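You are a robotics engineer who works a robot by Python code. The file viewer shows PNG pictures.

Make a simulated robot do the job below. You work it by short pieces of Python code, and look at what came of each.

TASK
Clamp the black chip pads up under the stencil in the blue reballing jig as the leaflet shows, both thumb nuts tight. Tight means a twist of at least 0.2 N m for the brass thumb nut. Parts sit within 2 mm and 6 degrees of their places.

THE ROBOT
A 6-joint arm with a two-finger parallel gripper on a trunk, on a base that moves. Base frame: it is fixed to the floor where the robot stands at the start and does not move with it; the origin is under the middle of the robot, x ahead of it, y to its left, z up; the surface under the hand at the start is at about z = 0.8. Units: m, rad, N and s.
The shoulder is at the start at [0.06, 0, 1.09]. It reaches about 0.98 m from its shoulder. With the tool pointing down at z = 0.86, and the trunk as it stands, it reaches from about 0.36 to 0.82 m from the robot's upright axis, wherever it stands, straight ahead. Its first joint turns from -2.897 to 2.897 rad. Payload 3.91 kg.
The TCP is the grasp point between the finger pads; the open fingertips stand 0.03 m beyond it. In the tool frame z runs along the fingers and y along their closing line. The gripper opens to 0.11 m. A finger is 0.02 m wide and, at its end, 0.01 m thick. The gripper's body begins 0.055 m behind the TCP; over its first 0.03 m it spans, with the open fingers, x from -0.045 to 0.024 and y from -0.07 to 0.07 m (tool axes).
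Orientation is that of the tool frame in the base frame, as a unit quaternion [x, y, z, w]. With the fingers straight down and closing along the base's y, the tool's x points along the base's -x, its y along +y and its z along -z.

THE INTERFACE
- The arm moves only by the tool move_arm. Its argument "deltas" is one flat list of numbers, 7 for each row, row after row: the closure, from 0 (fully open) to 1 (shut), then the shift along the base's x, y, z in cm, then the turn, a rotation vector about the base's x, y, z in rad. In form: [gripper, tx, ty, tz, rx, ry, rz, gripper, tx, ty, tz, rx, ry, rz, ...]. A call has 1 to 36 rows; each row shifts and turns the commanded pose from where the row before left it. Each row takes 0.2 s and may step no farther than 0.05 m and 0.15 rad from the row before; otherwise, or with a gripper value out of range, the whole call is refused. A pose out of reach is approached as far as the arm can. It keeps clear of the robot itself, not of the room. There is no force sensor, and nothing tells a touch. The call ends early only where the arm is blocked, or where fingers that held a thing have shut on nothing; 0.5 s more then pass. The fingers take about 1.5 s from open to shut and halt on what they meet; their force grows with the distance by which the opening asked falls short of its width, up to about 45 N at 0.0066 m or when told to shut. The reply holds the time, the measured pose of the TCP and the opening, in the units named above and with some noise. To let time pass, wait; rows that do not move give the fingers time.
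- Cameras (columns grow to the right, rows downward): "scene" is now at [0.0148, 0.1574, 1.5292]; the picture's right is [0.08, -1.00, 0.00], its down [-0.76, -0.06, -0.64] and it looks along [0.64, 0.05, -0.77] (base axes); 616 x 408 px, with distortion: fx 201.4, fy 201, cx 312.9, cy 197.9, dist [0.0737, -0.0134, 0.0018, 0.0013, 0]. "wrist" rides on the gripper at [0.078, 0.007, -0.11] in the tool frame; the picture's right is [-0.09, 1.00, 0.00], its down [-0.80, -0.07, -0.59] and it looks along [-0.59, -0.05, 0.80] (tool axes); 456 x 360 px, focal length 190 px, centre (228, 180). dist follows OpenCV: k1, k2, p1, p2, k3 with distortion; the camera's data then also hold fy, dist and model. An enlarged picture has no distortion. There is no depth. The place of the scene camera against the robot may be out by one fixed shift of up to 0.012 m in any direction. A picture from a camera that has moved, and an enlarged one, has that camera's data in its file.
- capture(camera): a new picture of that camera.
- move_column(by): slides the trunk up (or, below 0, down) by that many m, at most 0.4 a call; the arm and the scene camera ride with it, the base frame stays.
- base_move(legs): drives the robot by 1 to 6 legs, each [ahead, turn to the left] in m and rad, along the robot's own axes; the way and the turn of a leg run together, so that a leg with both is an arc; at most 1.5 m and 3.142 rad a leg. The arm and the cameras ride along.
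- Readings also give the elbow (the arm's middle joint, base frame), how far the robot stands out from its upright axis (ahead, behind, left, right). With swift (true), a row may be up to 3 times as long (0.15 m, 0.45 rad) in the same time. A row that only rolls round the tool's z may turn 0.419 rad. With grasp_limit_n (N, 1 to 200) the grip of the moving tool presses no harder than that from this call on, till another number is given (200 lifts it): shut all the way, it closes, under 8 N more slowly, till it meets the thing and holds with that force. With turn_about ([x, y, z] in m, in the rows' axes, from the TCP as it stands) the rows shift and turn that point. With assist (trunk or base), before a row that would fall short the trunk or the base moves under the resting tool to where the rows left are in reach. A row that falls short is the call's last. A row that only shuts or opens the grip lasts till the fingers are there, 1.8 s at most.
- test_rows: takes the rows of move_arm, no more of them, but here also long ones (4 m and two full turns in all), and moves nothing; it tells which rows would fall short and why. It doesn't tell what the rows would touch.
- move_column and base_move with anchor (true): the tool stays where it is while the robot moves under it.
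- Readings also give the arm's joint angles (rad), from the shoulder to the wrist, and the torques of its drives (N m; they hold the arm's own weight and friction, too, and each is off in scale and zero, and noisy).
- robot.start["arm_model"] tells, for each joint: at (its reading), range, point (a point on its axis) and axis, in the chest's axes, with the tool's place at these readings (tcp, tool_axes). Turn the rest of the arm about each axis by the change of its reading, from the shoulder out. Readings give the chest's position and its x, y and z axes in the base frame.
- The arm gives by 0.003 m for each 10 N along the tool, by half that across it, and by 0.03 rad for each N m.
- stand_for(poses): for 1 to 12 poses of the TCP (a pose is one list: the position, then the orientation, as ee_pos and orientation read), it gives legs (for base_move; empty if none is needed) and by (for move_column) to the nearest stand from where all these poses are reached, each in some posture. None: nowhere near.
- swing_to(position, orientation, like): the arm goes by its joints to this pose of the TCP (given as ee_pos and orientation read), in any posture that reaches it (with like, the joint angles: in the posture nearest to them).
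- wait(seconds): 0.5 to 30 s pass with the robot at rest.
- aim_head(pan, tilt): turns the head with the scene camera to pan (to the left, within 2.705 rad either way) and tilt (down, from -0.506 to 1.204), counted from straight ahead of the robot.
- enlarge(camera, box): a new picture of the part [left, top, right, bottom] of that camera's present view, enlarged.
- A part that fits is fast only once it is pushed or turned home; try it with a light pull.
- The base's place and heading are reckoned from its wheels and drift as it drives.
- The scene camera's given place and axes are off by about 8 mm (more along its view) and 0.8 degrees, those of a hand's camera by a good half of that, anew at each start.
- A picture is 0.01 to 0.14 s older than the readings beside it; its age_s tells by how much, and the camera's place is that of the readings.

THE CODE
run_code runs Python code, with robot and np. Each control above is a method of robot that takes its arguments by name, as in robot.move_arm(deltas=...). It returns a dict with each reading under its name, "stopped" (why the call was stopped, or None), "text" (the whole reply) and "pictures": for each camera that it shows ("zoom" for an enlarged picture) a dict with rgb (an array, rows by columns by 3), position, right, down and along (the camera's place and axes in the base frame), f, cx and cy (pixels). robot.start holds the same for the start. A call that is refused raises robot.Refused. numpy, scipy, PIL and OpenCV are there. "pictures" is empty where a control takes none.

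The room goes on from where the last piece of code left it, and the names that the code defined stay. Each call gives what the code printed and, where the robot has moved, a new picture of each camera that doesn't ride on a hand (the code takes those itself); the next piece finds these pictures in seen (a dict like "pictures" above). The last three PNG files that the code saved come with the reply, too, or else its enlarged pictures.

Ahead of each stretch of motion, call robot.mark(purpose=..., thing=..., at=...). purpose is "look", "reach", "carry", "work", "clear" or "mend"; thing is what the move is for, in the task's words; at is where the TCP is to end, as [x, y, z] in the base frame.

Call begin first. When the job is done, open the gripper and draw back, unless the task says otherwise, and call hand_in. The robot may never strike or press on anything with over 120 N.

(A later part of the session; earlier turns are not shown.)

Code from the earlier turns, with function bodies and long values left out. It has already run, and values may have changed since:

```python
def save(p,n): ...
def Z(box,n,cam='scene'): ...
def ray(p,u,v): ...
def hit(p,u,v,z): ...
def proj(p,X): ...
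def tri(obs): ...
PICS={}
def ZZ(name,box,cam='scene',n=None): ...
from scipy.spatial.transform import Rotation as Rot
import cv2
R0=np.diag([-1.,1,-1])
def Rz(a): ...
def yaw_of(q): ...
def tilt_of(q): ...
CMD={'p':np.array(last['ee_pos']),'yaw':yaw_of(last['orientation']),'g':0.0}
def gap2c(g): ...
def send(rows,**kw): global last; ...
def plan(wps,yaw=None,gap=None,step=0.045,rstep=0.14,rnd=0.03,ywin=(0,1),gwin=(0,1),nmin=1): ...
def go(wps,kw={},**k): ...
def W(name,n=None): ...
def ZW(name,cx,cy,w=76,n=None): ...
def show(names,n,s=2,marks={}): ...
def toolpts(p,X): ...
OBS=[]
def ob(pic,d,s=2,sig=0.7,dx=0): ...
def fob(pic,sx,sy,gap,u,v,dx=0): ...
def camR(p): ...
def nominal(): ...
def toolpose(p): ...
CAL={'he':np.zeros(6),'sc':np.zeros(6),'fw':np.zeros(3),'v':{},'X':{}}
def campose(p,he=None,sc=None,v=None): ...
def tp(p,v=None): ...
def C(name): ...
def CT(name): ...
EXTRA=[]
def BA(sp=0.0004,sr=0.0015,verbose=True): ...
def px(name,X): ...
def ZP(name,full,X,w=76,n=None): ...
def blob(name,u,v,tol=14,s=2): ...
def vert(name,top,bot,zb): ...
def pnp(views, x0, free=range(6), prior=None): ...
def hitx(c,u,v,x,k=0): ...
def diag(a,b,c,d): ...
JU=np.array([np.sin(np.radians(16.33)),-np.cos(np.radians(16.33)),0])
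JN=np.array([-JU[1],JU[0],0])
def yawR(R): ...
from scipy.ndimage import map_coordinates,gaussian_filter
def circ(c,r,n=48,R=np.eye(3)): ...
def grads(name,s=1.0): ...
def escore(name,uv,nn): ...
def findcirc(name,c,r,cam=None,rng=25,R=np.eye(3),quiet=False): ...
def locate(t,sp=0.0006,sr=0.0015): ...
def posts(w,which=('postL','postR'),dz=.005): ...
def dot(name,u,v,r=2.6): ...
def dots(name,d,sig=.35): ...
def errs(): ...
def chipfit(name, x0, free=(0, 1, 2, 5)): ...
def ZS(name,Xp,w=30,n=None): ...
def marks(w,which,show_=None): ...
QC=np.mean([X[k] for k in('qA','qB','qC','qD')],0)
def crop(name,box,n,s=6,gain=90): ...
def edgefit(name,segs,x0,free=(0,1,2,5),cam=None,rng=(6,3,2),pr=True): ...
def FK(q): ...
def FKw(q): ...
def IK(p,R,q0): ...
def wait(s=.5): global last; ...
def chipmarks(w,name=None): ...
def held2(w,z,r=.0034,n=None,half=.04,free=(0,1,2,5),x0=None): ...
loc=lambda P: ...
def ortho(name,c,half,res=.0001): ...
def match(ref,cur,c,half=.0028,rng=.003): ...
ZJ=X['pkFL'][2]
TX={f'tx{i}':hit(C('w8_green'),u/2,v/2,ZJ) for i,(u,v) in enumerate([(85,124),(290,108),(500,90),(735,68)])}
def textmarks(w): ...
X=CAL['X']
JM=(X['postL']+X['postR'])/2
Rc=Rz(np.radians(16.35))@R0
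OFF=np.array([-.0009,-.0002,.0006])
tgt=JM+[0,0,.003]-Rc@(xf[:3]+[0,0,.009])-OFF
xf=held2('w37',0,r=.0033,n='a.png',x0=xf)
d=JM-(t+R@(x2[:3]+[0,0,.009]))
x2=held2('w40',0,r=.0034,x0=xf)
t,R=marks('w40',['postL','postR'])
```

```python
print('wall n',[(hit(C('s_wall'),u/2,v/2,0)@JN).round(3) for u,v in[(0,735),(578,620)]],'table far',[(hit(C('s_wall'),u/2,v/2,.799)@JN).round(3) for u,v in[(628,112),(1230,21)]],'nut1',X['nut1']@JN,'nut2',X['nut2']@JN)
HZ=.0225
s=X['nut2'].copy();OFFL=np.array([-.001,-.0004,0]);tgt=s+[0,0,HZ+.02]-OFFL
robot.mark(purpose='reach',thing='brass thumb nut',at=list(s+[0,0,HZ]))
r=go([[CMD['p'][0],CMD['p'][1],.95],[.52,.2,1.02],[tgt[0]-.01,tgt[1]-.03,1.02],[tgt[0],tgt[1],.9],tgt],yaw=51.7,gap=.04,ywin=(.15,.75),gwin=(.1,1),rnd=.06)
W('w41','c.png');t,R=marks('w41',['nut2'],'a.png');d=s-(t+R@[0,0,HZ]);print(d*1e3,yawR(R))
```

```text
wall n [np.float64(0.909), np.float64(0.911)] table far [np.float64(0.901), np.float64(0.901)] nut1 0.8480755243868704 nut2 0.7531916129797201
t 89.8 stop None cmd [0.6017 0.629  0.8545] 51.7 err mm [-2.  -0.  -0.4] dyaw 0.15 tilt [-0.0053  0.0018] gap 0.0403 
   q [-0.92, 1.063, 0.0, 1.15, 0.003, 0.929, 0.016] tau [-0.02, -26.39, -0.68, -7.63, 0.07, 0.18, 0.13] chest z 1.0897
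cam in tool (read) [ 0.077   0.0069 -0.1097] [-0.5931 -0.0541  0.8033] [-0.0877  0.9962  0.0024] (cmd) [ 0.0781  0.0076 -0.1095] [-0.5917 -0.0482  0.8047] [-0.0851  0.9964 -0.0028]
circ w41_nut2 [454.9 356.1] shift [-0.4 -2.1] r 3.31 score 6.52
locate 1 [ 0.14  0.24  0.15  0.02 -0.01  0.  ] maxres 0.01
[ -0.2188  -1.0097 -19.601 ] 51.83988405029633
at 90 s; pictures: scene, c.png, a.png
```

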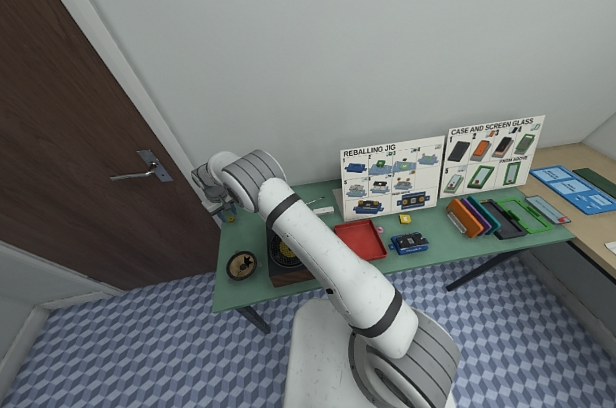

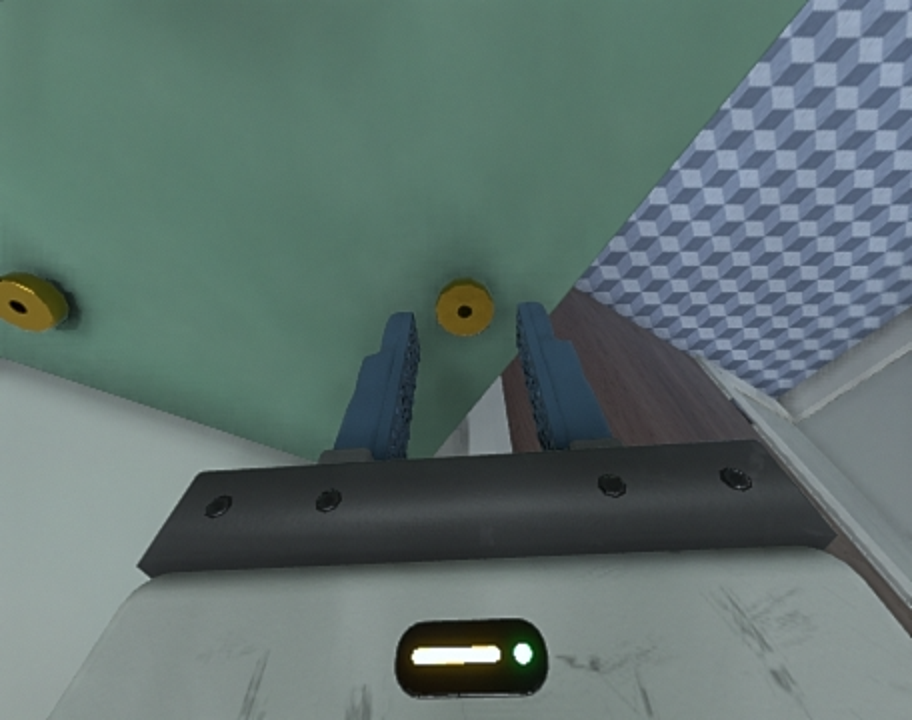

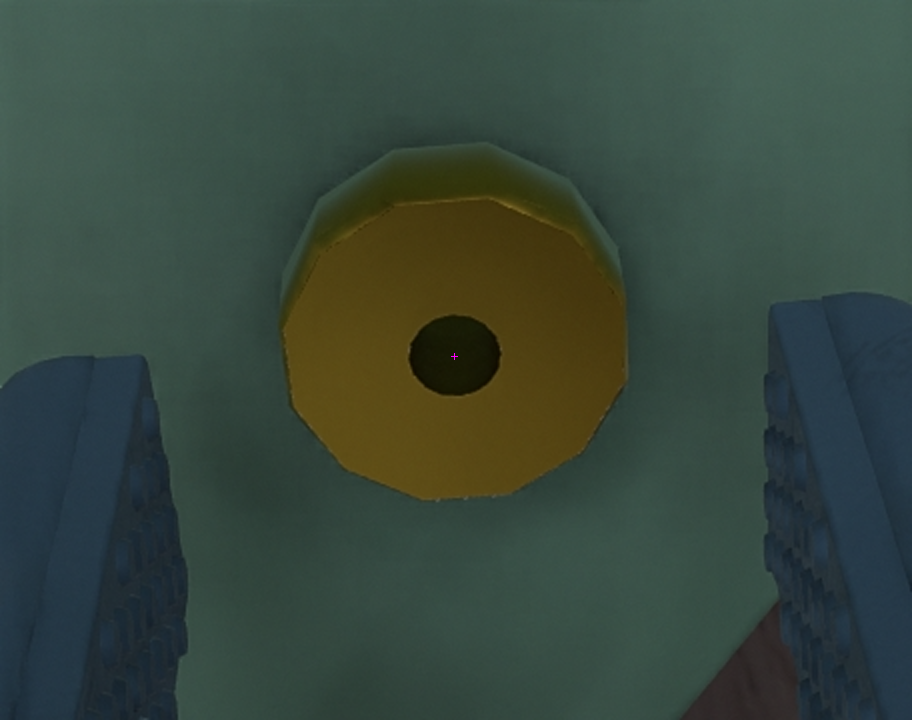

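```python
marks('w41',['nut1'],'b.png')
BA(sp=.0008,verbose=False);X=CAL['X'];print(X['nut1'],X['nut2'],X['postL'],X['postR'])
t,R=tp(PICS['w41']);d=X['nut2']-(t+R@[0,0,HZ]);print(d*1e3,yawR(R))
assert np.abs(d[:2]).max()<.002 and -.022<d[2]<-.017
r=send(np.vstack([plan([CMD['p']+d],step=.012,gap=.036),[1,0,0,0,0,0,0]]),grasp_limit_n=30)
va=np.radians(15+30*np.arange(13));NV=np.c_[np.cos(va),np.sin(va),0*va]*12.65
NUTS=[(NV[i]*.85+NV[i+1]*.15,NV[i]*.15+NV[i+1]*.85) for i in range(12)]
W('w42');ZW('w42_h',234,165,76,'a.png');t,R=tp(PICS['w42']);uv=findcirc('w42_h',np.array([0,0,HZ]),.0033,cam=CT('w42_h'));hn=R.T@(hit(C('w42_h'),uv[0]/2,uv[1]/2,X['nut2'][2])-t);print(hn*1e3)
edgefit('w42_h',NUTS,np.r_[hn,0,0,0],rng=(2,1.5))
```

```text
circ w41_nut1 [109.  364.7] shift [-1.8  2.3] r 3.27 score 7.86
locate 2 [ 0.24  0.3  -0.07  0.67  0.64 -1.45] maxres 0.12
cost 87.8 n 453 he [ 4.02 -3.58  5.79  4.94 -5.84  2.1 ] sd [0.2  0.15 0.49 0.92 0.89 0.72] 
sc [ 5.3  1.4 -0.  -2.8 -1.6  3.3] fw [-0.32  0.66 -0.03]
[0.739  0.4938 0.8123] [0.6005 0.6284 0.8122] [ 0.5368 -0.0564  0.843 ] [ 0.5593 -0.1332  0.8431]
[ -0.3456  -1.136  -19.2546] 51.80658932903224
t 91.8 stop None cmd [0.6013 0.6279 0.8353] 51.7 err mm [-0.  -0.3 -1.4] dyaw 0.15 tilt [-0.0053  0.0018] gap 0.0249 
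   q [-0.916, 1.091, 0.0, 1.15, 0.003, 0.902, 0.014] tau [-0.61, -27.19, -0.61, -7.0, -0.03, -0.05, 0.21] chest z 1.0897
cam in tool (read) [ 0.0775  0.0073 -0.1106] [-0.5913 -0.0546  0.8046] [-0.0893  0.996   0.0021] (cmd) [ 0.0775  0.0064 -0.1094] [-0.5899 -0.0488  0.806 ] [-0.0868  0.9962 -0.0031]
circ w42_h [450.1 405.6] shift [ 0.  -1.2] r 3.3 score 6.88
[ 0.3541  0.0241 22.2452]
edge mm [-0.03  0.01 22.74] deg [0.   0.   0.81] seg res [-0.06, -0.09, 0.18, -0.16, 0.17, -0.12, 0.26, -0.25, 0.11, -0.0, -0.1, 0.2]
at 92 s; pictures: scene, b.png, a.png
```

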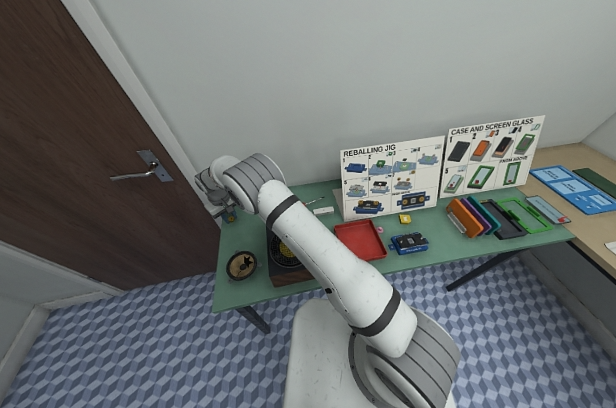

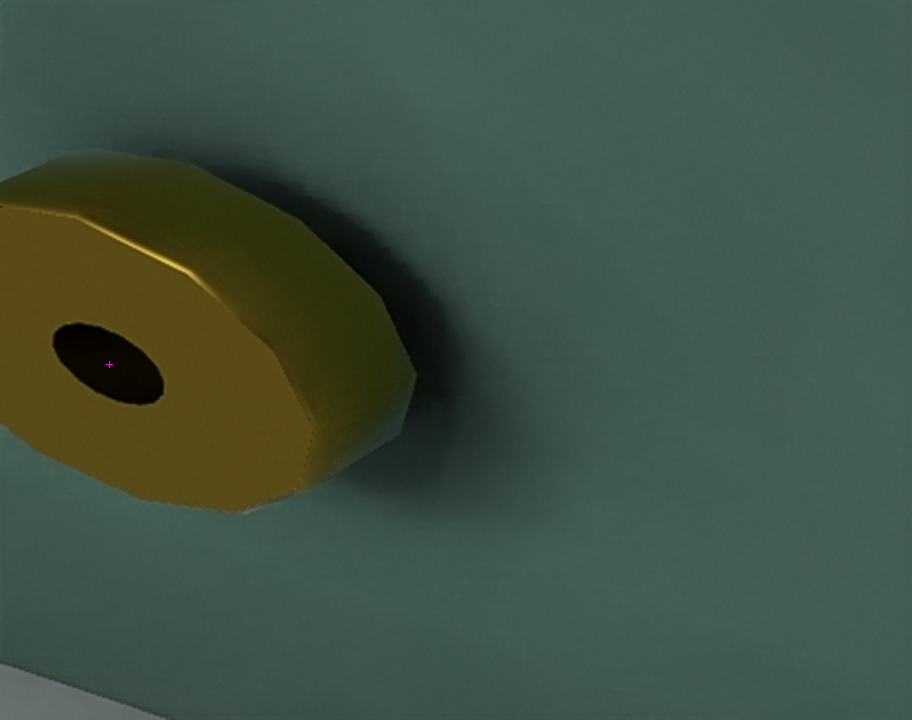

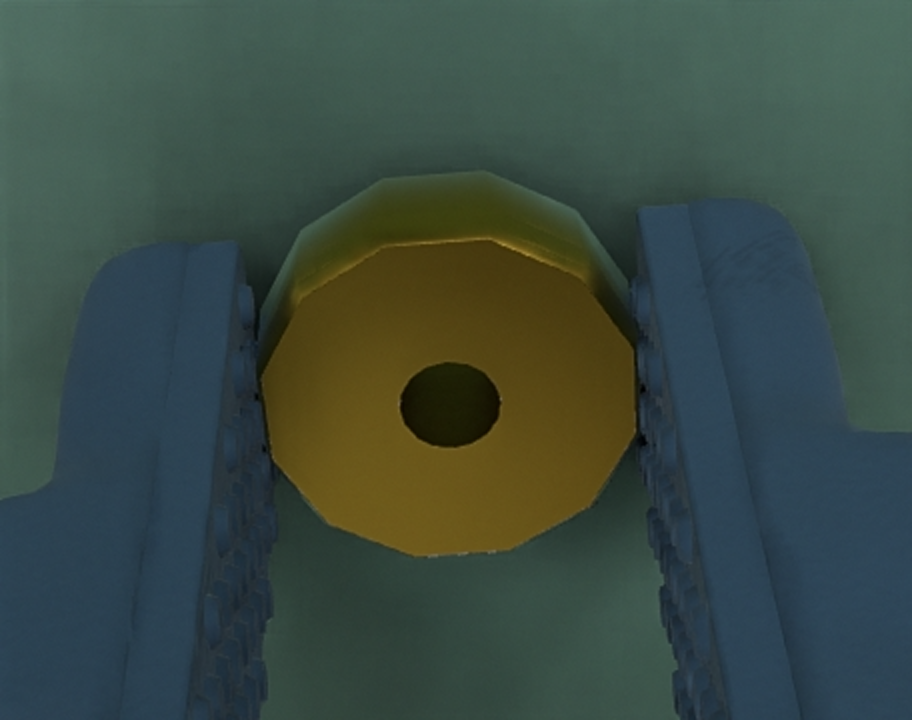

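```python
hn=np.array([.0001,0,.0226]);NH=.013
PSI=133.;Rc=Rz(np.radians(PSI))@R0;OFF=np.array([-.0007,0,.0001])
tgt=X['postR']+[0,0,.0035]-Rc@(hn+[0,0,NH])-OFF
rows=plan([[CMD['p'][0],CMD['p'][1],.9],[CMD['p'][0]-.01,CMD['p'][1]-.03,1.02],[.52,.2,1.02],[tgt[0],tgt[1],.95],tgt],yaw=PSI,ywin=(.2,.88),rnd=.06,step=.042)
print(len(rows),robot.test_rows(deltas=[float(x) for x in rows.ravel()])['text'])
robot.mark(purpose='carry',thing='brass thumb nut',at=list(tgt-[0,0,.006]))
r=send(rows);print(r['text'])
W('w43','c.png');ZW('w43_h',234,160,76,'a.png');edgefit('w43_h',NUTS,np.r_[hn,0,0,0],rng=(2,1.5));t,R=marks('w43',['bR','postL','ped'],'b.png');d=X['postR']-(t+R@(hn+[0,0,NH]));print(d*1e3,R[:,2],yawR(R))
```

```text
25 every row is in reach
t 97.2 stop None cmd [ 0.5599 -0.1331  0.8821] 133.0 err mm [0.2 0.4 0.5] dyaw 0.33 tilt [-0.0045 -0.0003] gap 0.0249 
   q [0.524, 0.559, 0.0, 2.157, -0.003, 0.429, -2.845] tau [-0.13, -17.06, -0.61, -4.78, 0.06, -0.03, 0.19] chest z 1.0897
time_s: 97.2
ee_pos: [0.5601, -0.1327, 0.8826]
orientation: [0.918, -0.396, -0.002, 0.001]
finger_gap: 0.0249
joint angles: [0.524, 0.559, 0.0, 2.157, -0.003, 0.429, -2.845]
joint torques: [-0.13, -17.06, -0.61, -4.78, 0.06, -0.03, 0.19]
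elbow: [0.3973, -0.0394, 1.4099]
joints allow a turn about the tool's z of: [5.76, -0.175]
trunk travel left (down, up): [-0.515, 0.095]
robot x, y, heading: [0.127, 0.0828, 0.005]
stands out: [0.505, 0.26, 0.263, 0.303]
chest position: [0.1252, 0.0816, 1.0897]
chest axes: [[1.0, 0.0025, -0.0001], [-0.0025, 1.0, 0.0], [0.0001, 0.0, 1.0]]
head pan, tilt: [0.08, 0.873]
cam in tool (read) [ 0.0783  0.0073 -0.1083] [-0.5918 -0.0535  0.8042] [-0.0881  0.9961  0.0013] (cmd) [ 0.0785  0.006  -0.1086] [-0.5944 -0.0473  0.8027] [-0.0823  0.9966 -0.0024]
edge mm [ 0.26  0.01 22.29] deg [0.   0.   0.68] seg res [0.02, -0.03, -0.98, 0.5, -0.15, 0.34, 0.25, -0.43, -1.17, 0.16, 0.15, -0.03]
circ w43_bR [455.6 349.9] shift [ 0.  -4.9] r 4.8 score 4.91
circ w43_postL [513.9 344.8] shift [29.  -7.4] r 0.84 score 2.94
circ w43_ped [456.7 341.3] shift [ 0.2 -9.1] r 5.53 score 5.72
locate 3 [ 4.74  1.15  2.44 -2.56 52.71  2.07] maxres 66.27
[-4.0646 -1.2422 -4.7314] [-0.056  -0.0017 -0.9984] 133.36724802771047
at 97 s; pictures: scene, c.png, a.png, b.png
```

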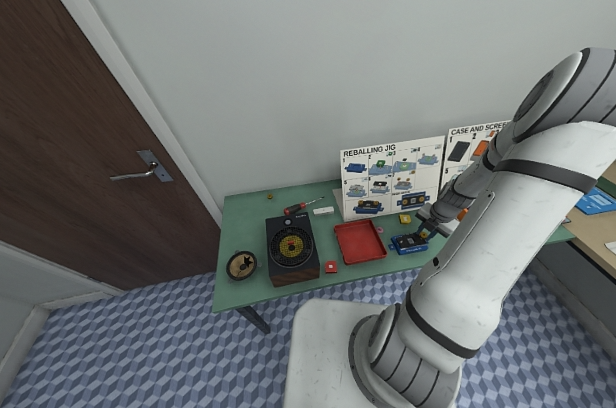

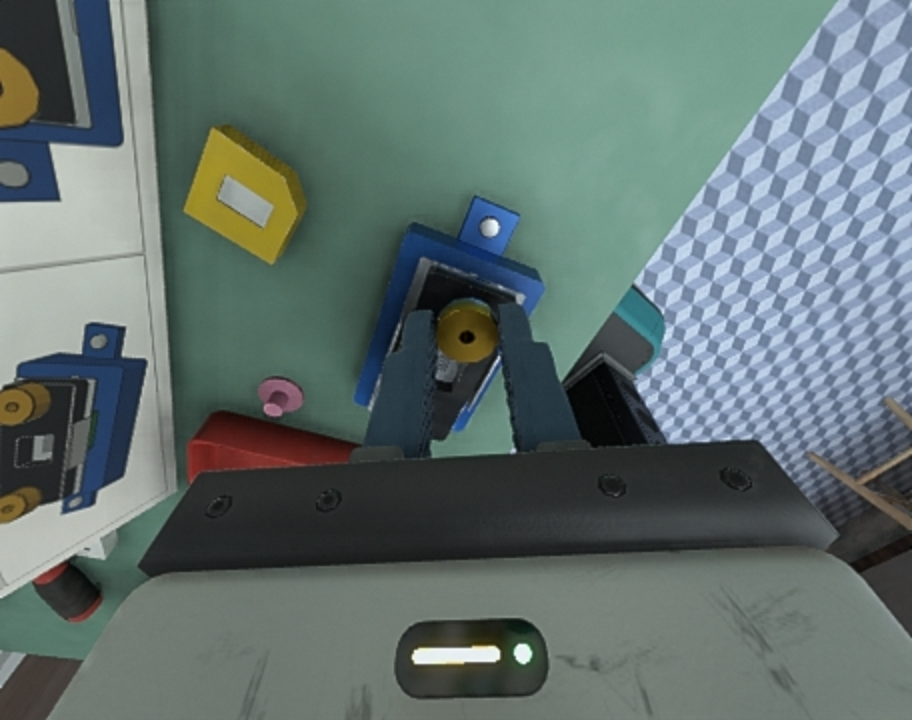

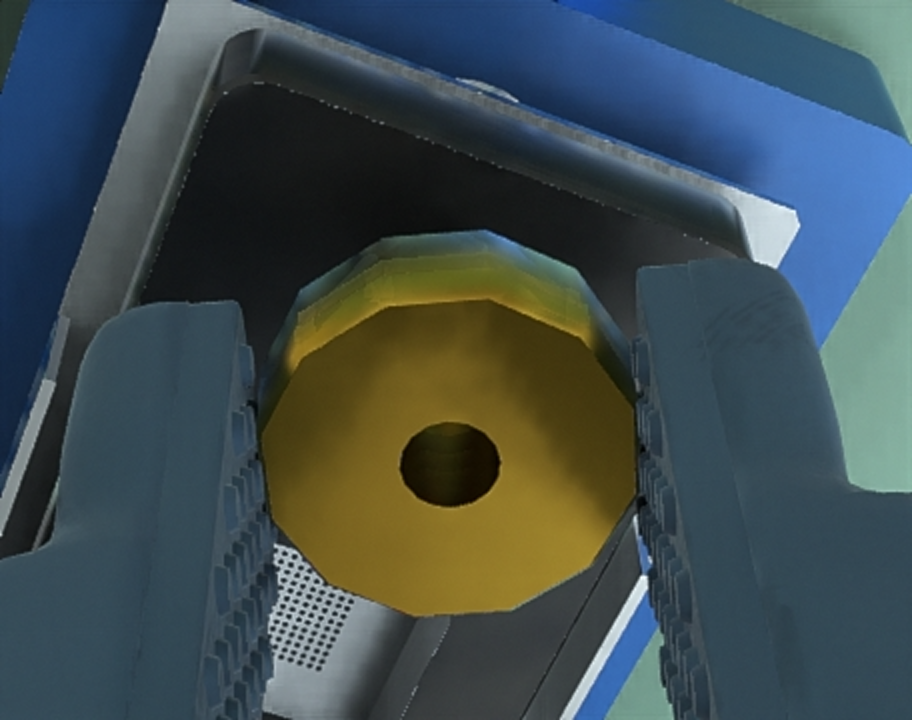

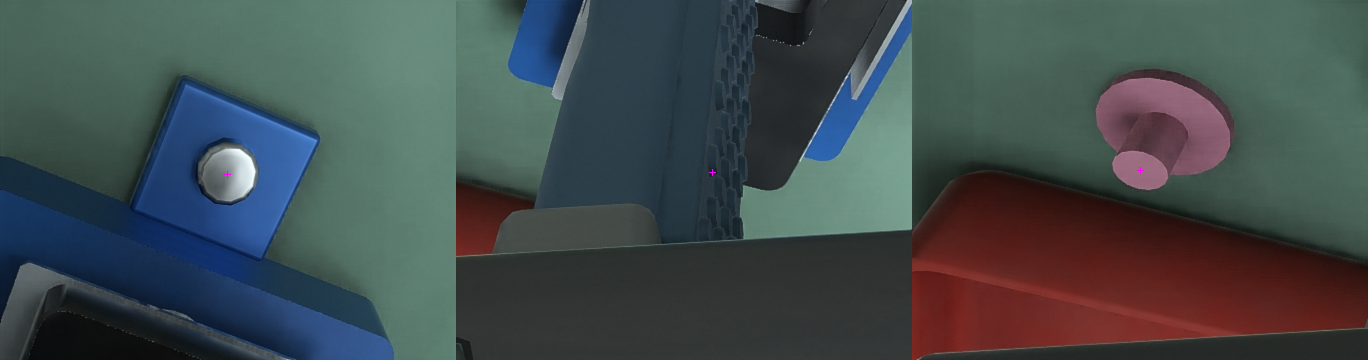

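```python
OBS[:]=[o for o in OBS if o[0]!='w43_postL'];locate(PICS['w43']['t'],sp=.001)
ZW('w43_yel',122,97,96);show(['w32_yel','w43_yel'],'a.png')
```

```text
locate 2 [-0.29  0.13  1.51  1.65 -0.61  4.26] maxres 0.43
at 97 s; pictures: a.png
```

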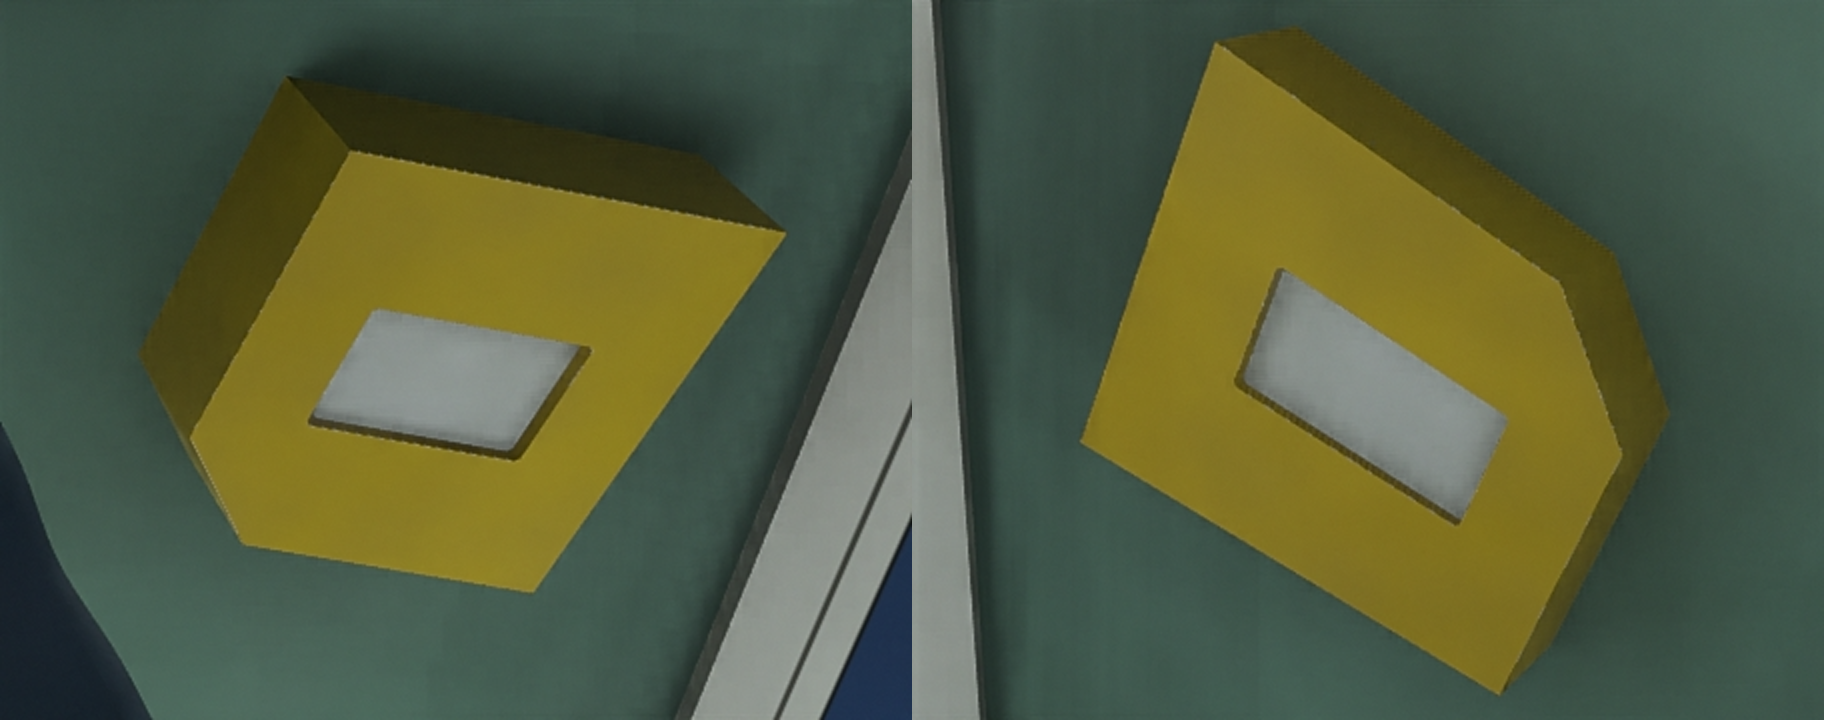

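```python
ob('w32_yel',dict(yA=(349,150),yB=(787,233),yC=(533,593),yD=(243,545),yE=(190,439)))
ob('w43_yel',dict(yA=(1501,696),yB=(1080,442),yC=(1215,42),yD=(1560,281),yE=(1622,453)),dx=912)
ob('w0_jig',dict(yA=(1519,559),yB=(1581,656),yC=(1474,665),yD=(1427,593),yE=(1443,564)),dx=912,sig=1)
ob('w14_sp1',dict(yD=(787,111)))
EXTRA.append(lambda X:[(X['yA'][2]-X[k][2])/.00005 for k in('yB','yC','yD','yE')]+[(X['ped'][2]-X['chip'][2]+.0014)/.0001,(np.linalg.norm(X['yA']-X['yC'])-.04*2**.5)/.00005])
BA(sp=.0008,verbose=False);X=CAL['X'];print({k:X[k] for k in('yA','yC','ped','bR','postR','postL')},CAL['v'][PICS['w43']['t']]*1e3)
t,R=tp(PICS['w43']);d=X['postR']-(t+R@(hn+[0,0,NH]));print(d*1e3,R[:,2],yawR(R))
```

```text
cost 94.7 n 480 he [ 4.01 -3.54  5.89  4.63 -6.02  2.15] sd [0.19 0.14 0.48 0.82 0.85 0.72] 
sc [ 5.4  1.4 -0.  -2.9 -1.5  3.3] fw [-0.32  0.64 -0.03]
{'yA': array([ 0.6398, -0.0848,  0.8127]), 'yC': array([ 0.6801, -0.1246,  0.8127]), 'ped': array([0.6024, 0.0044, 0.8148]), 'bR': array([ 0.5674, -0.1603,  0.8054]), 'postR': array([ 0.5593, -0.1332,  0.843 ]), 'postL': array([ 0.5368, -0.0565,  0.8429])} [-0.3037  0.3975  0.5371  0.6738  0.2506 -0.2552]
[-0.8552 -0.6435 -2.8358] [-0.0036  0.0016 -1.    ] 133.280490216464
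at 97 s; pictures: none, as the robot has not moved
```

```python
YK=['yA','yB','yC','yD','yE']
def yelmarks(w):
    Y=np.array([CAL['X'][k] for k in YK]);c=Y.mean(0);U=px(w,Y);n=w+'_yel';wd=max(76,np.ptp(U[:,0])+10,(np.ptp(U[:,1])+10)*456/360)
    ZW(n,*(U.max(0)+U.min(0))/2,wd);M=(Y-c)*1e3;segs=[(M[i]*.92+M[(i+1)%5]*.08,M[i]*.08+M[(i+1)%5]*.92) for i in range(5)]
    x=edgefit(n,segs,np.r_[c,0,0,0],cam=C(n),rng=(10,5,2),pr=False);x=edgefit(n,segs,x,free=range(6),cam=C(n),rng=(1.5,),pr=False)
    uv=proj(C(n),(Y-c)@Rot.from_rotvec(x[3:]).as_matrix().T+x[:3])*2;ob(n,dict(zip(YK,map(tuple,uv))),sig=.5)
    locate(PICS[w]['t'],sp=.001);return tp(PICS[w])
t,R=yelmarks('w43');d=X['postR']-(t+R@(hn+[0,0,NH]));print(d*1e3)
r=send([[1,d[0]*100,d[1]*100,-.05,0,0,0]]+[[1,0,0,z,0,0,0] for z in(-.15,-.15,-.15,-.1)])
W('w44');ZW('w44_h',234,160,76,'a.png');findcirc('w44_h',hn,.0033,cam=CT('w44_h'));marks('w44',['bR','ped']);t,R=yelmarks('w44');d=X['postR']-(t+R@(hn+[0,0,NH]));print(d*1e3,R[:,2],yawR(R));ZS('s44',X['postR'],30,'b.png')
```

```text
locate 7 [-0.15  0.37  0.64  0.56  1.91  0.02] maxres 1.11
[-0.9534 -0.6134 -2.9403]
t 98.6 stop None cmd [ 0.559  -0.1337  0.8761] 133.0 err mm [-0.4  0.8  0. ] dyaw 0.23 tilt [-0.0045 -0.0002] gap 0.0249 
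   q [0.527, 0.572, 0.0, 2.157, -0.003, 0.417, -2.847] tau [-0.4, -17.15, -0.54, -4.86, 0.04, -0.04, 0.19] chest z 1.0897
cam in tool (read) [ 0.0778  0.0069 -0.11  ] [-0.5926 -0.0529  0.8038] [-0.087   0.9962  0.0014] (cmd) [ 0.0773  0.006  -0.1098] [-0.5951 -0.0478  0.8023] [-0.083   0.9965 -0.0023]
circ w44_h [450.3 465.3] shift [ 0.2 -0.3] r 3.27 score 8.18
circ w44_bR [451.7 377.1] shift [-2.2  8.6] r 4.78 score 4.61
circ w44_ped [456.1 371.5] shift [0.3 5.7] r 5.52 score 5.9
locate 2 [ 0.55 -1.12 -0.26 -0.3  -0.02 -0.63] maxres 0.05
locate 7 [ 0.72 -1.12 -0.15 -0.56  1.96 -0.24] maxres 1.17
[-0.0975  0.488   2.5874] [-0.0057  0.0011 -1.    ] 133.24019657036115
at 99 s; pictures: scene, a.png, b.png
```

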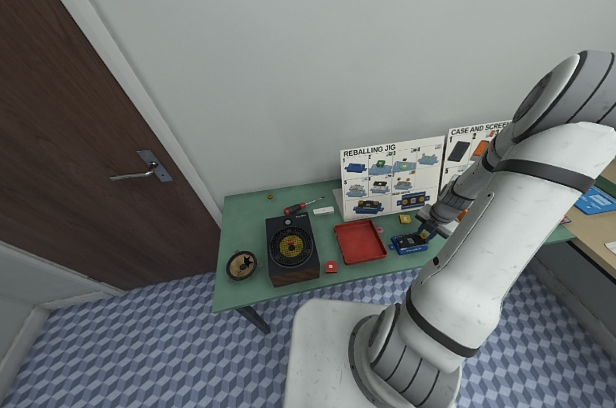

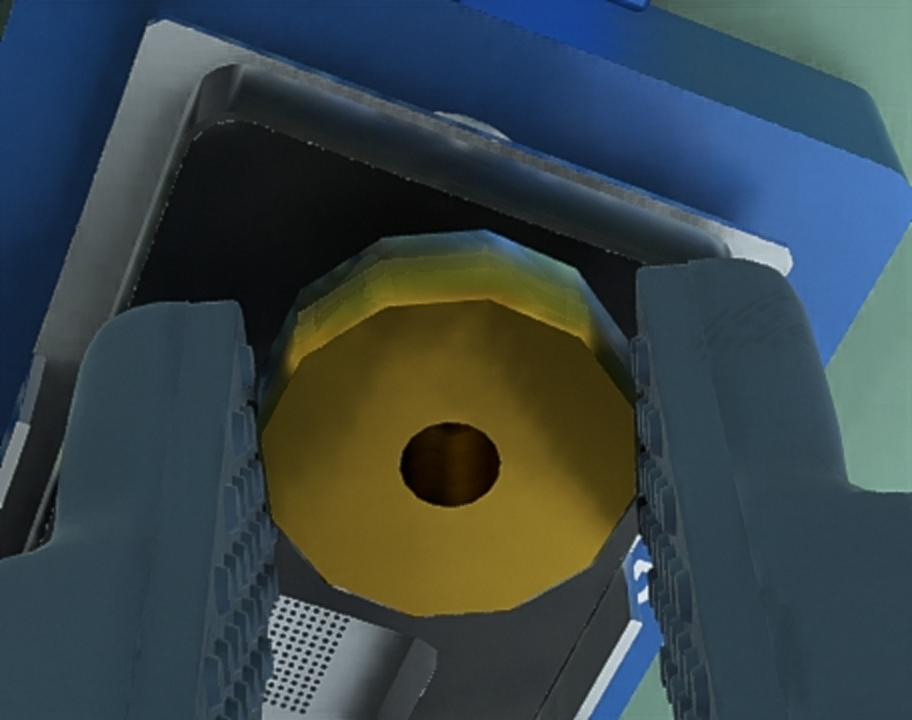

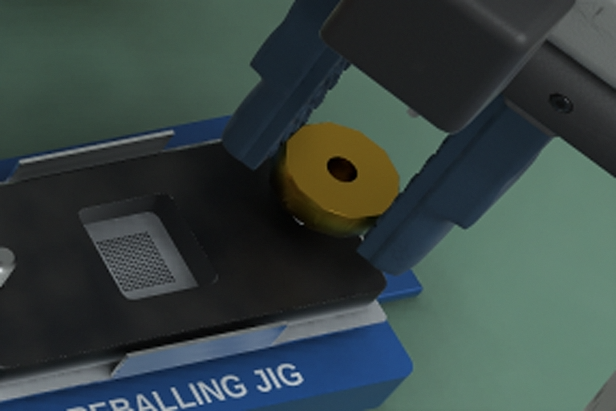

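```python
r=send([[1,0,0,z,0,0,0] for z in(-.1,-.1,-.1)])
def nutstate(w,post,lm,pics=True):
    W(w);ZW(w+'_h',234,160,76,'a.png' if pics else None);uv=findcirc(w+'_h',hn,.0033,cam=CT(w+'_h'));marks(w,lm);t,R=yelmarks(w)
    o,dr=ray(C(w+'_h'),uv[0]/2,uv[1]/2);s=(X[post]-o)[:2]@dr[:2]/(dr[:2]@dr[:2]);top=o+s*dr
    d=X[post]-(t+R@(hn+[0,0,NH]));print('post-hand mm',d*1e3,'tcp',t,'nut top on axis',top,R[:,2],round(yawR(R),2))
    p=ZS('s'+w,X[post],30,'b.png' if pics else None);return d,top
nutstate('w45','postR',['bR','ped']);
```

```text
t 99.5 stop None cmd [ 0.559  -0.1337  0.8731] 133.0 err mm [ 0.5 -0.1 -0.3] dyaw 0.23 tilt [-0.0018  0.0008] gap 0.0251 
   q [0.527, 0.579, 0.0, 2.157, -0.003, 0.408, -2.847] tau [-0.46, -18.79, -0.54, -5.01, -0.07, -0.2, 0.18] chest z 1.0897
cam in tool (read) [ 0.078   0.0063 -0.1102] [-0.5941 -0.0515  0.8028] [-0.0881  0.9961 -0.0011] (cmd) [ 0.0786  0.0056 -0.1098] [-0.5957 -0.0485  0.8017] [-0.0841  0.9964 -0.0021]
circ w45_h [450.  464.6] shift [ 0.1 -0.7] r 3.28 score 7.39
circ w45_bR [448.3 364. ] shift [-4.   2.1] r 4.82 score 4.6
circ w45_ped [445.5 366. ] shift [-5.4  2.8] r 5.56 score 5.93
locate 2 [-0.49 -0.45 -0.79 -0.11  0.06  0.81] maxres 0.08
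locate 7 [-0.4  -0.45 -0.71 -0.43  1.2   1.1 ] maxres 1.23
post-hand mm [-0.2087  0.3442  6.0791] tcp [ 0.5596 -0.1335  0.8725] nut top on axis [ 0.5593 -0.1332  0.8491] [-0.0054  0.002  -1.    ] 133.26
at 99 s; pictures: scene, a.png, b.png
```

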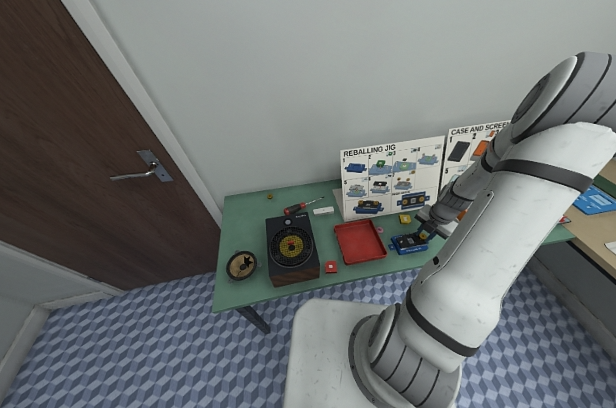

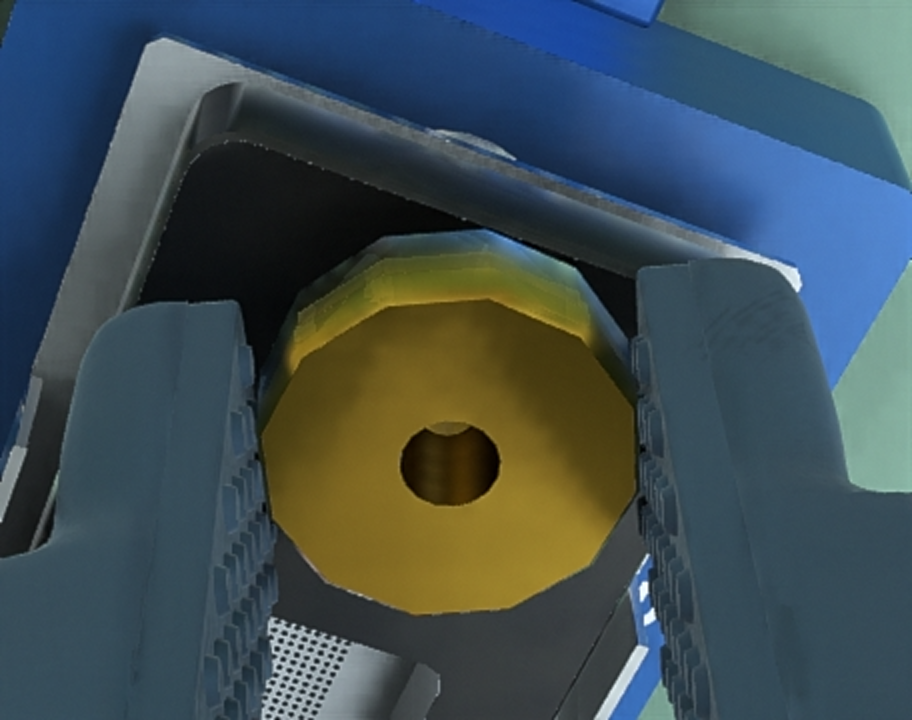

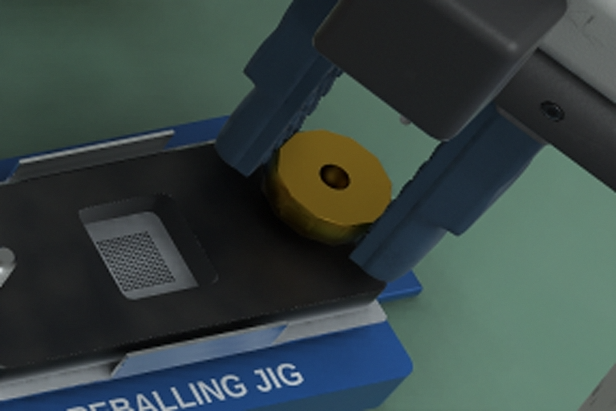

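```python
def rollrows(deg,g,mx=.41):
    a=np.radians(deg)
    for n in range(1,40):
        w=np.array([min(1,(i+1)/1.8,(n-i)/1.8) for i in range(n)])
        if w.sum()*mx>=abs(a): break
    return [[g,0,0,0,0,0,x] for x in w/w.sum()*a]
robot.mark(purpose='work',thing='brass thumb nut',at=list(CMD['p']-[0,0,.004]))
r=send([[1,0,0,-.12,0,0,-np.radians(5)]]+rollrows(-175,1),grasp_limit_n=15)
nutstate('w46','postR',['postL','ped']);
```

```text
t 101.9 stop None cmd [ 0.559  -0.1337  0.8719] -47.0 err mm [-0.7  1.   1.2] dyaw 0.08 tilt [-0.0008 -0.0018] gap 0.025 
   q [0.525, 0.581, 0.0, 2.159, -0.009, 0.401, 0.305] tau [-1.4, -16.18, -0.54, -3.43, 0.27, 0.15, 0.18] chest z 1.0897
cam in tool (read) [ 0.0771  0.0068 -0.1092] [-0.5943 -0.0533  0.8025] [-0.0891  0.996   0.0002] (cmd) [ 0.0784  0.0071 -0.1103] [-0.595  -0.054   0.8019] [-0.0878  0.9962  0.002 ]
circ w46_h [449.8 465.1] shift [-0.  -0.4] r 3.29 score 6.38
circ w46_postL [433.3 364.2] shift [-11.2   1.8] r 2.02 score 6.33
circ w46_ped [438.5 362.4] shift [-8.9  1. ] r 5.49 score 4.66
locate 2 [ 0.76  0.78 -0.18 -0.16 -0.01 -0.47] maxres 0.03
locate 7 [ 0.75  0.73 -0.03  0.19  2.22 -1.  ] maxres 2.75
post-hand mm [0.1187 0.0122 6.1173] tcp [ 0.5593 -0.1331  0.8725] nut top on axis [ 0.5593 -0.1332  0.8496] [-0.0015 -0.0046 -1.    ] -47.07
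at 102 s; pictures: scene, a.png, b.png
```

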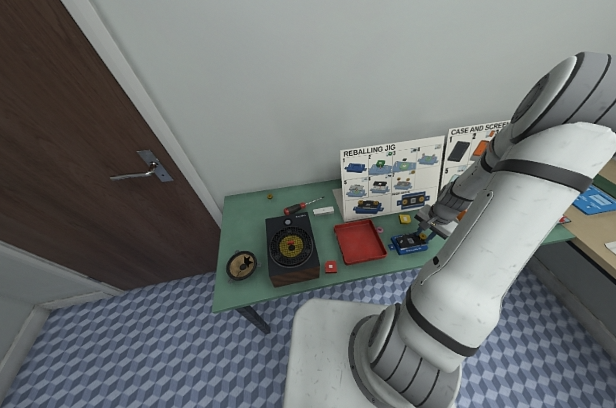

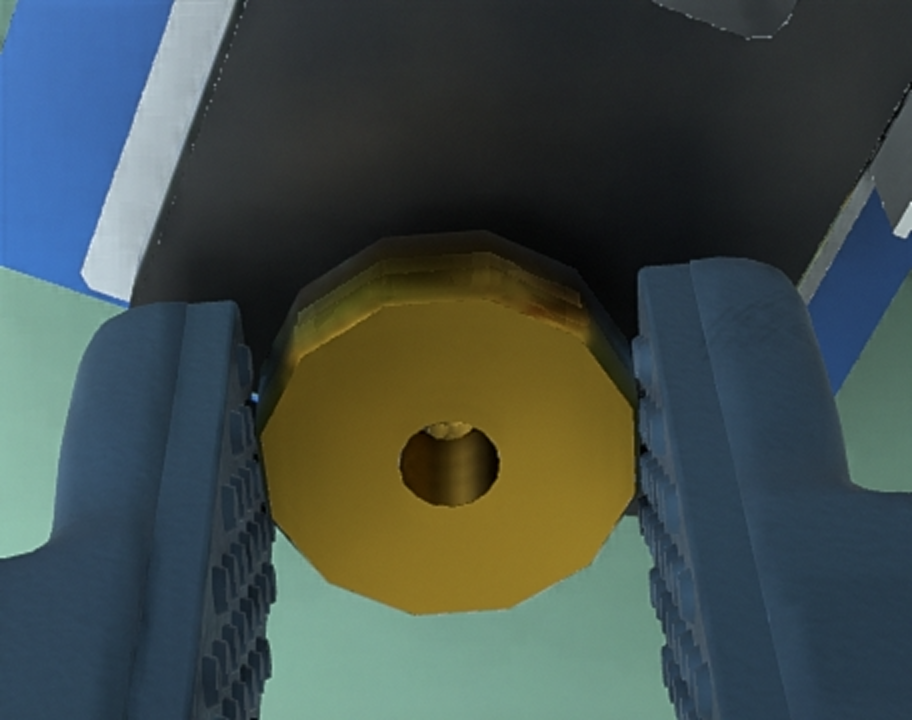

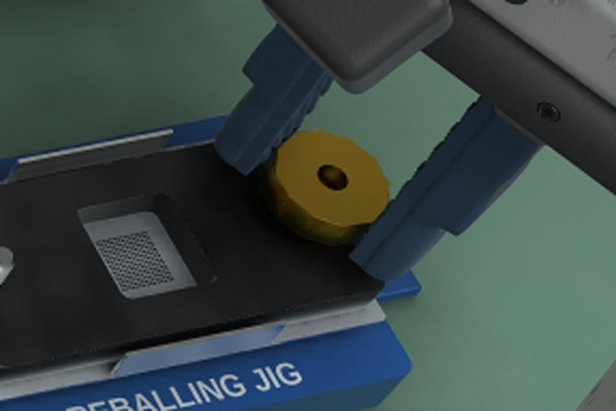

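```python
def depth(n,z=None):
    c=CT(n);z=hn[2] if z is None else z;uv=findcirc(n,np.array([0,0,z]),.0033,cam=c,quiet=True);top=hitx(c,*uv,z,2);best=[]
    H=np.arange(1.5,8.5,.02)*1e-3
    for h in H:
        Pt=circ(top+[0,0,h],.00202,96);U=proj(c,Pt);tg=np.roll(U,-1,0)-np.roll(U,1,0);nn=np.c_[tg[:,1],-tg[:,0]];nn/=np.linalg.norm(nn,axis=1)[:,None]
        o=c['position'];Qp=o+(Pt-o)*((top[2]-o[2])/(Pt[:,2]-o[2]))[:,None];m=(np.linalg.norm(Qp-top,axis=1)<.0029)&(Pt[:,0]-top[0]<-.0006)
        best.append(escore(n,U[m],nn[m]) if m.sum()>8 else 0)
    i=int(np.argmax(best));print(n,'post tip under nut top mm',round(H[i]*1e3,2),'score',round(best[i],2),'nut in tool',np.round(top*1e3,2));return H[i]
depth('w45_h');depth('w46_h')
r=send(rollrows(-150,1))
nutstate('w47','postR',['bR','ped']);depth('w47_h');W('w47','c.png');
```

```text
w45_h post tip under nut top mm 6.88 score 6.73 nut in tool [ 0.2   0.02 22.6 ]
w46_h post tip under nut top mm 6.4 score 6.23 nut in tool [ 0.17 -0.   22.6 ]
t 103.8 stop None cmd [ 0.559  -0.1337  0.8719] -197.0 err mm [-1.1  1.1  0.8] dyaw 0.09 tilt [-0.0037  0.0026] gap 0.025 
   q [0.529, 0.583, 0.0, 2.157, 0.002, 0.407, 2.909] tau [-0.32, -17.34, -0.59, -4.39, -0.01, -0.02, 0.13] chest z 1.0897
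cam in tool (read) [ 0.0795  0.0068 -0.1084] [-0.5911 -0.0518  0.805 ] [-0.087   0.9962  0.0001] (cmd) [ 0.0787  0.0061 -0.1089] [-0.5946 -0.0519  0.8024] [-0.0854  0.9963  0.0011]
circ w47_h [449.9 465.3] shift [-0.  -0.3] r 3.27 score 8.42
circ w47_bR [441.9 349. ] shift [-7.  -5.5] r 4.98 score 5.31
circ w47_ped [450.5 356.5] shift [-2.9 -1.8] r 5.5 score 5.64
locate 2 [-0.74 -0.62  0.86 -1.24  0.52 -3.42] maxres 0.3
locate 7 [ 0.37 -0.41  2.1  -7.77  8.98  0.58] maxres 7.28
post-hand mm [-0.5093  0.1618  5.4578] tcp [ 0.5601 -0.1331  0.8732] nut top on axis [ 0.5593 -0.1331  0.8495] [-0.0116 -0.0052 -0.9999] 163.14
w47_h post tip under nut top mm 5.92 score 6.46 nut in tool [ 0.16  0.01 22.6 ]
cam in tool (read) [ 0.0795  0.0068 -0.1084] [-0.5911 -0.0518  0.805 ] [-0.087   0.9962  0.0001] (cmd) [ 0.0787  0.0061 -0.1089] [-0.5946 -0.0519  0.8024] [-0.0854  0.9963  0.0011]
at 104 s; pictures: scene, a.png, b.png, c.png
```

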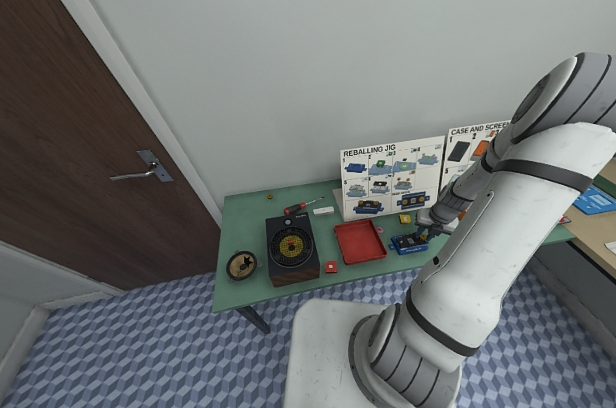

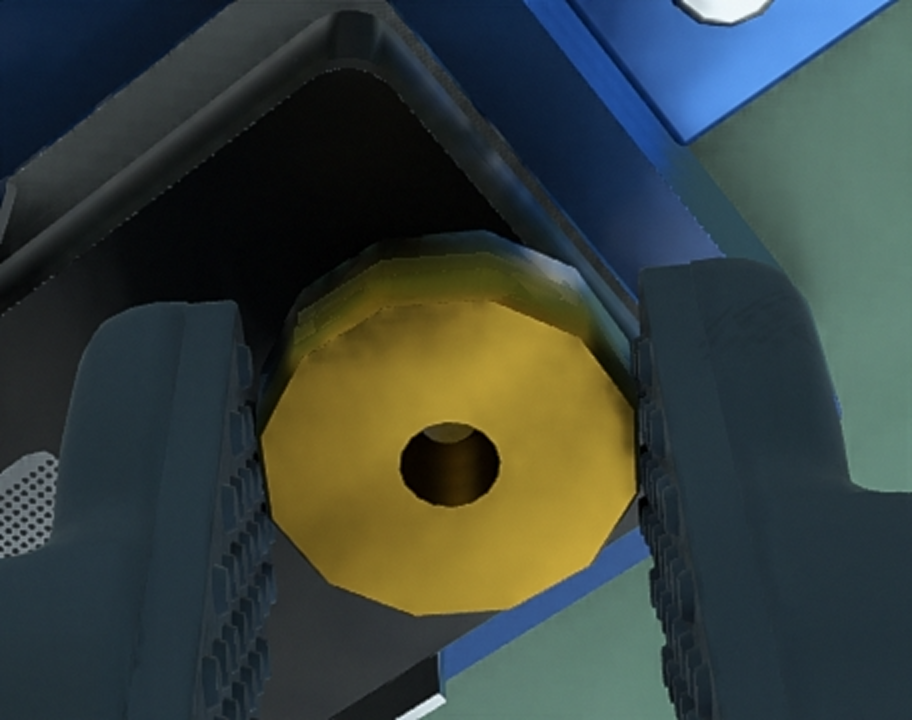

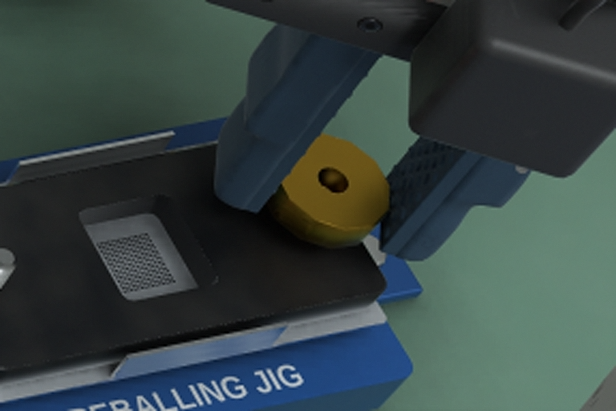

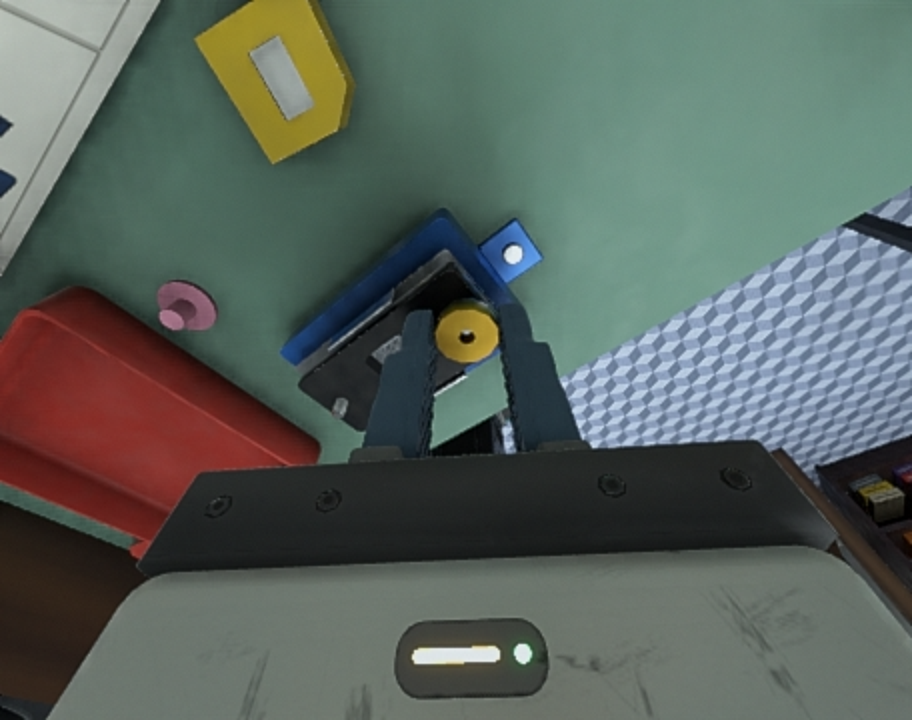

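```python
OBS[:]=[o for o in OBS if o[0]!='w47_yel']
GO=gap2c(.034)
def cycle(dz=-.09,back=330,fwd=330,F=15):
    rows=[[GO,0,0,0,0,0,0],[GO,0,0,dz,0,0,np.radians(8)]]+rollrows(back-8,GO)+[[1,0,0,0,0,0,0]]+(rollrows(-fwd,1) if fwd else [])
    return send(rows,grasp_limit_n=F)
NW=[48]
def look(n=None):
    w=f'w{NW[0]}';NW[0]+=1;ZW(w+'_h',234,160,76,n);x=edgefit(w+'_h',NUTS,np.r_[hitx(CT(w+'_h'),*findcirc(w+'_h',hn,.0033,cam=CT(w+'_h'),quiet=True),hn[2],2),0,0,0],rng=(3,2,1.5));return depth(w+'_h'),x
for i,n in enumerate(['a.png','b.png']):
    r=cycle();h,x=look(n)
    if r['stopped'] or abs(r['joint torques'][6]-.15)>.15: break
```

```text
t 112.2 stop None cmd [ 0.559  -0.1337  0.871 ] -197.0 err mm [-1.2  0.3 -0.7] dyaw 0.21 tilt [ 0.0037 -0.0026] gap 0.0237 
   q [0.527, 0.585, 0.0, 2.162, -0.003, 0.391, 2.913] tau [-0.68, -18.29, -0.56, -2.8, 0.03, 0.66, 0.14] chest z 1.0899
edge mm [-0.75  0.03 21.68] deg [0.   0.   5.75] seg res [-0.17, 0.11, 0.93, 0.03, -0.23, -0.32, -0.03, 0.28, 0.19, -0.11, 0.07, -0.16]
w48_h post tip under nut top mm 4.94 score 6.77 nut in tool [-1.34  0.   22.6 ]
t 120.8 stop None cmd [ 0.559  -0.1337  0.8701] -197.0 err mm [ 0.4 -0.9 -2.3] dyaw 0.32 tilt [0.0006 0.004 ] gap 0.025 
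   q [0.529, 0.588, 0.0, 2.159, 0.009, 0.394, 2.899] tau [-0.22, -18.69, -0.46, -5.23, 0.0, -0.1, 0.07] chest z 1.0899
edge mm [-0.39  0.01 21.8 ] deg [0.   0.   5.85] seg res [0.1, 0.05, -0.08, -0.03, -0.21, 0.11, 0.17, 0.15, -0.12, -0.17, 0.17, -0.19]
w49_h post tip under nut top mm 4.0 score 7.7 nut in tool [-0.89 -0.04 22.6 ]
at 121 s; pictures: scene, a.png, b.png
```

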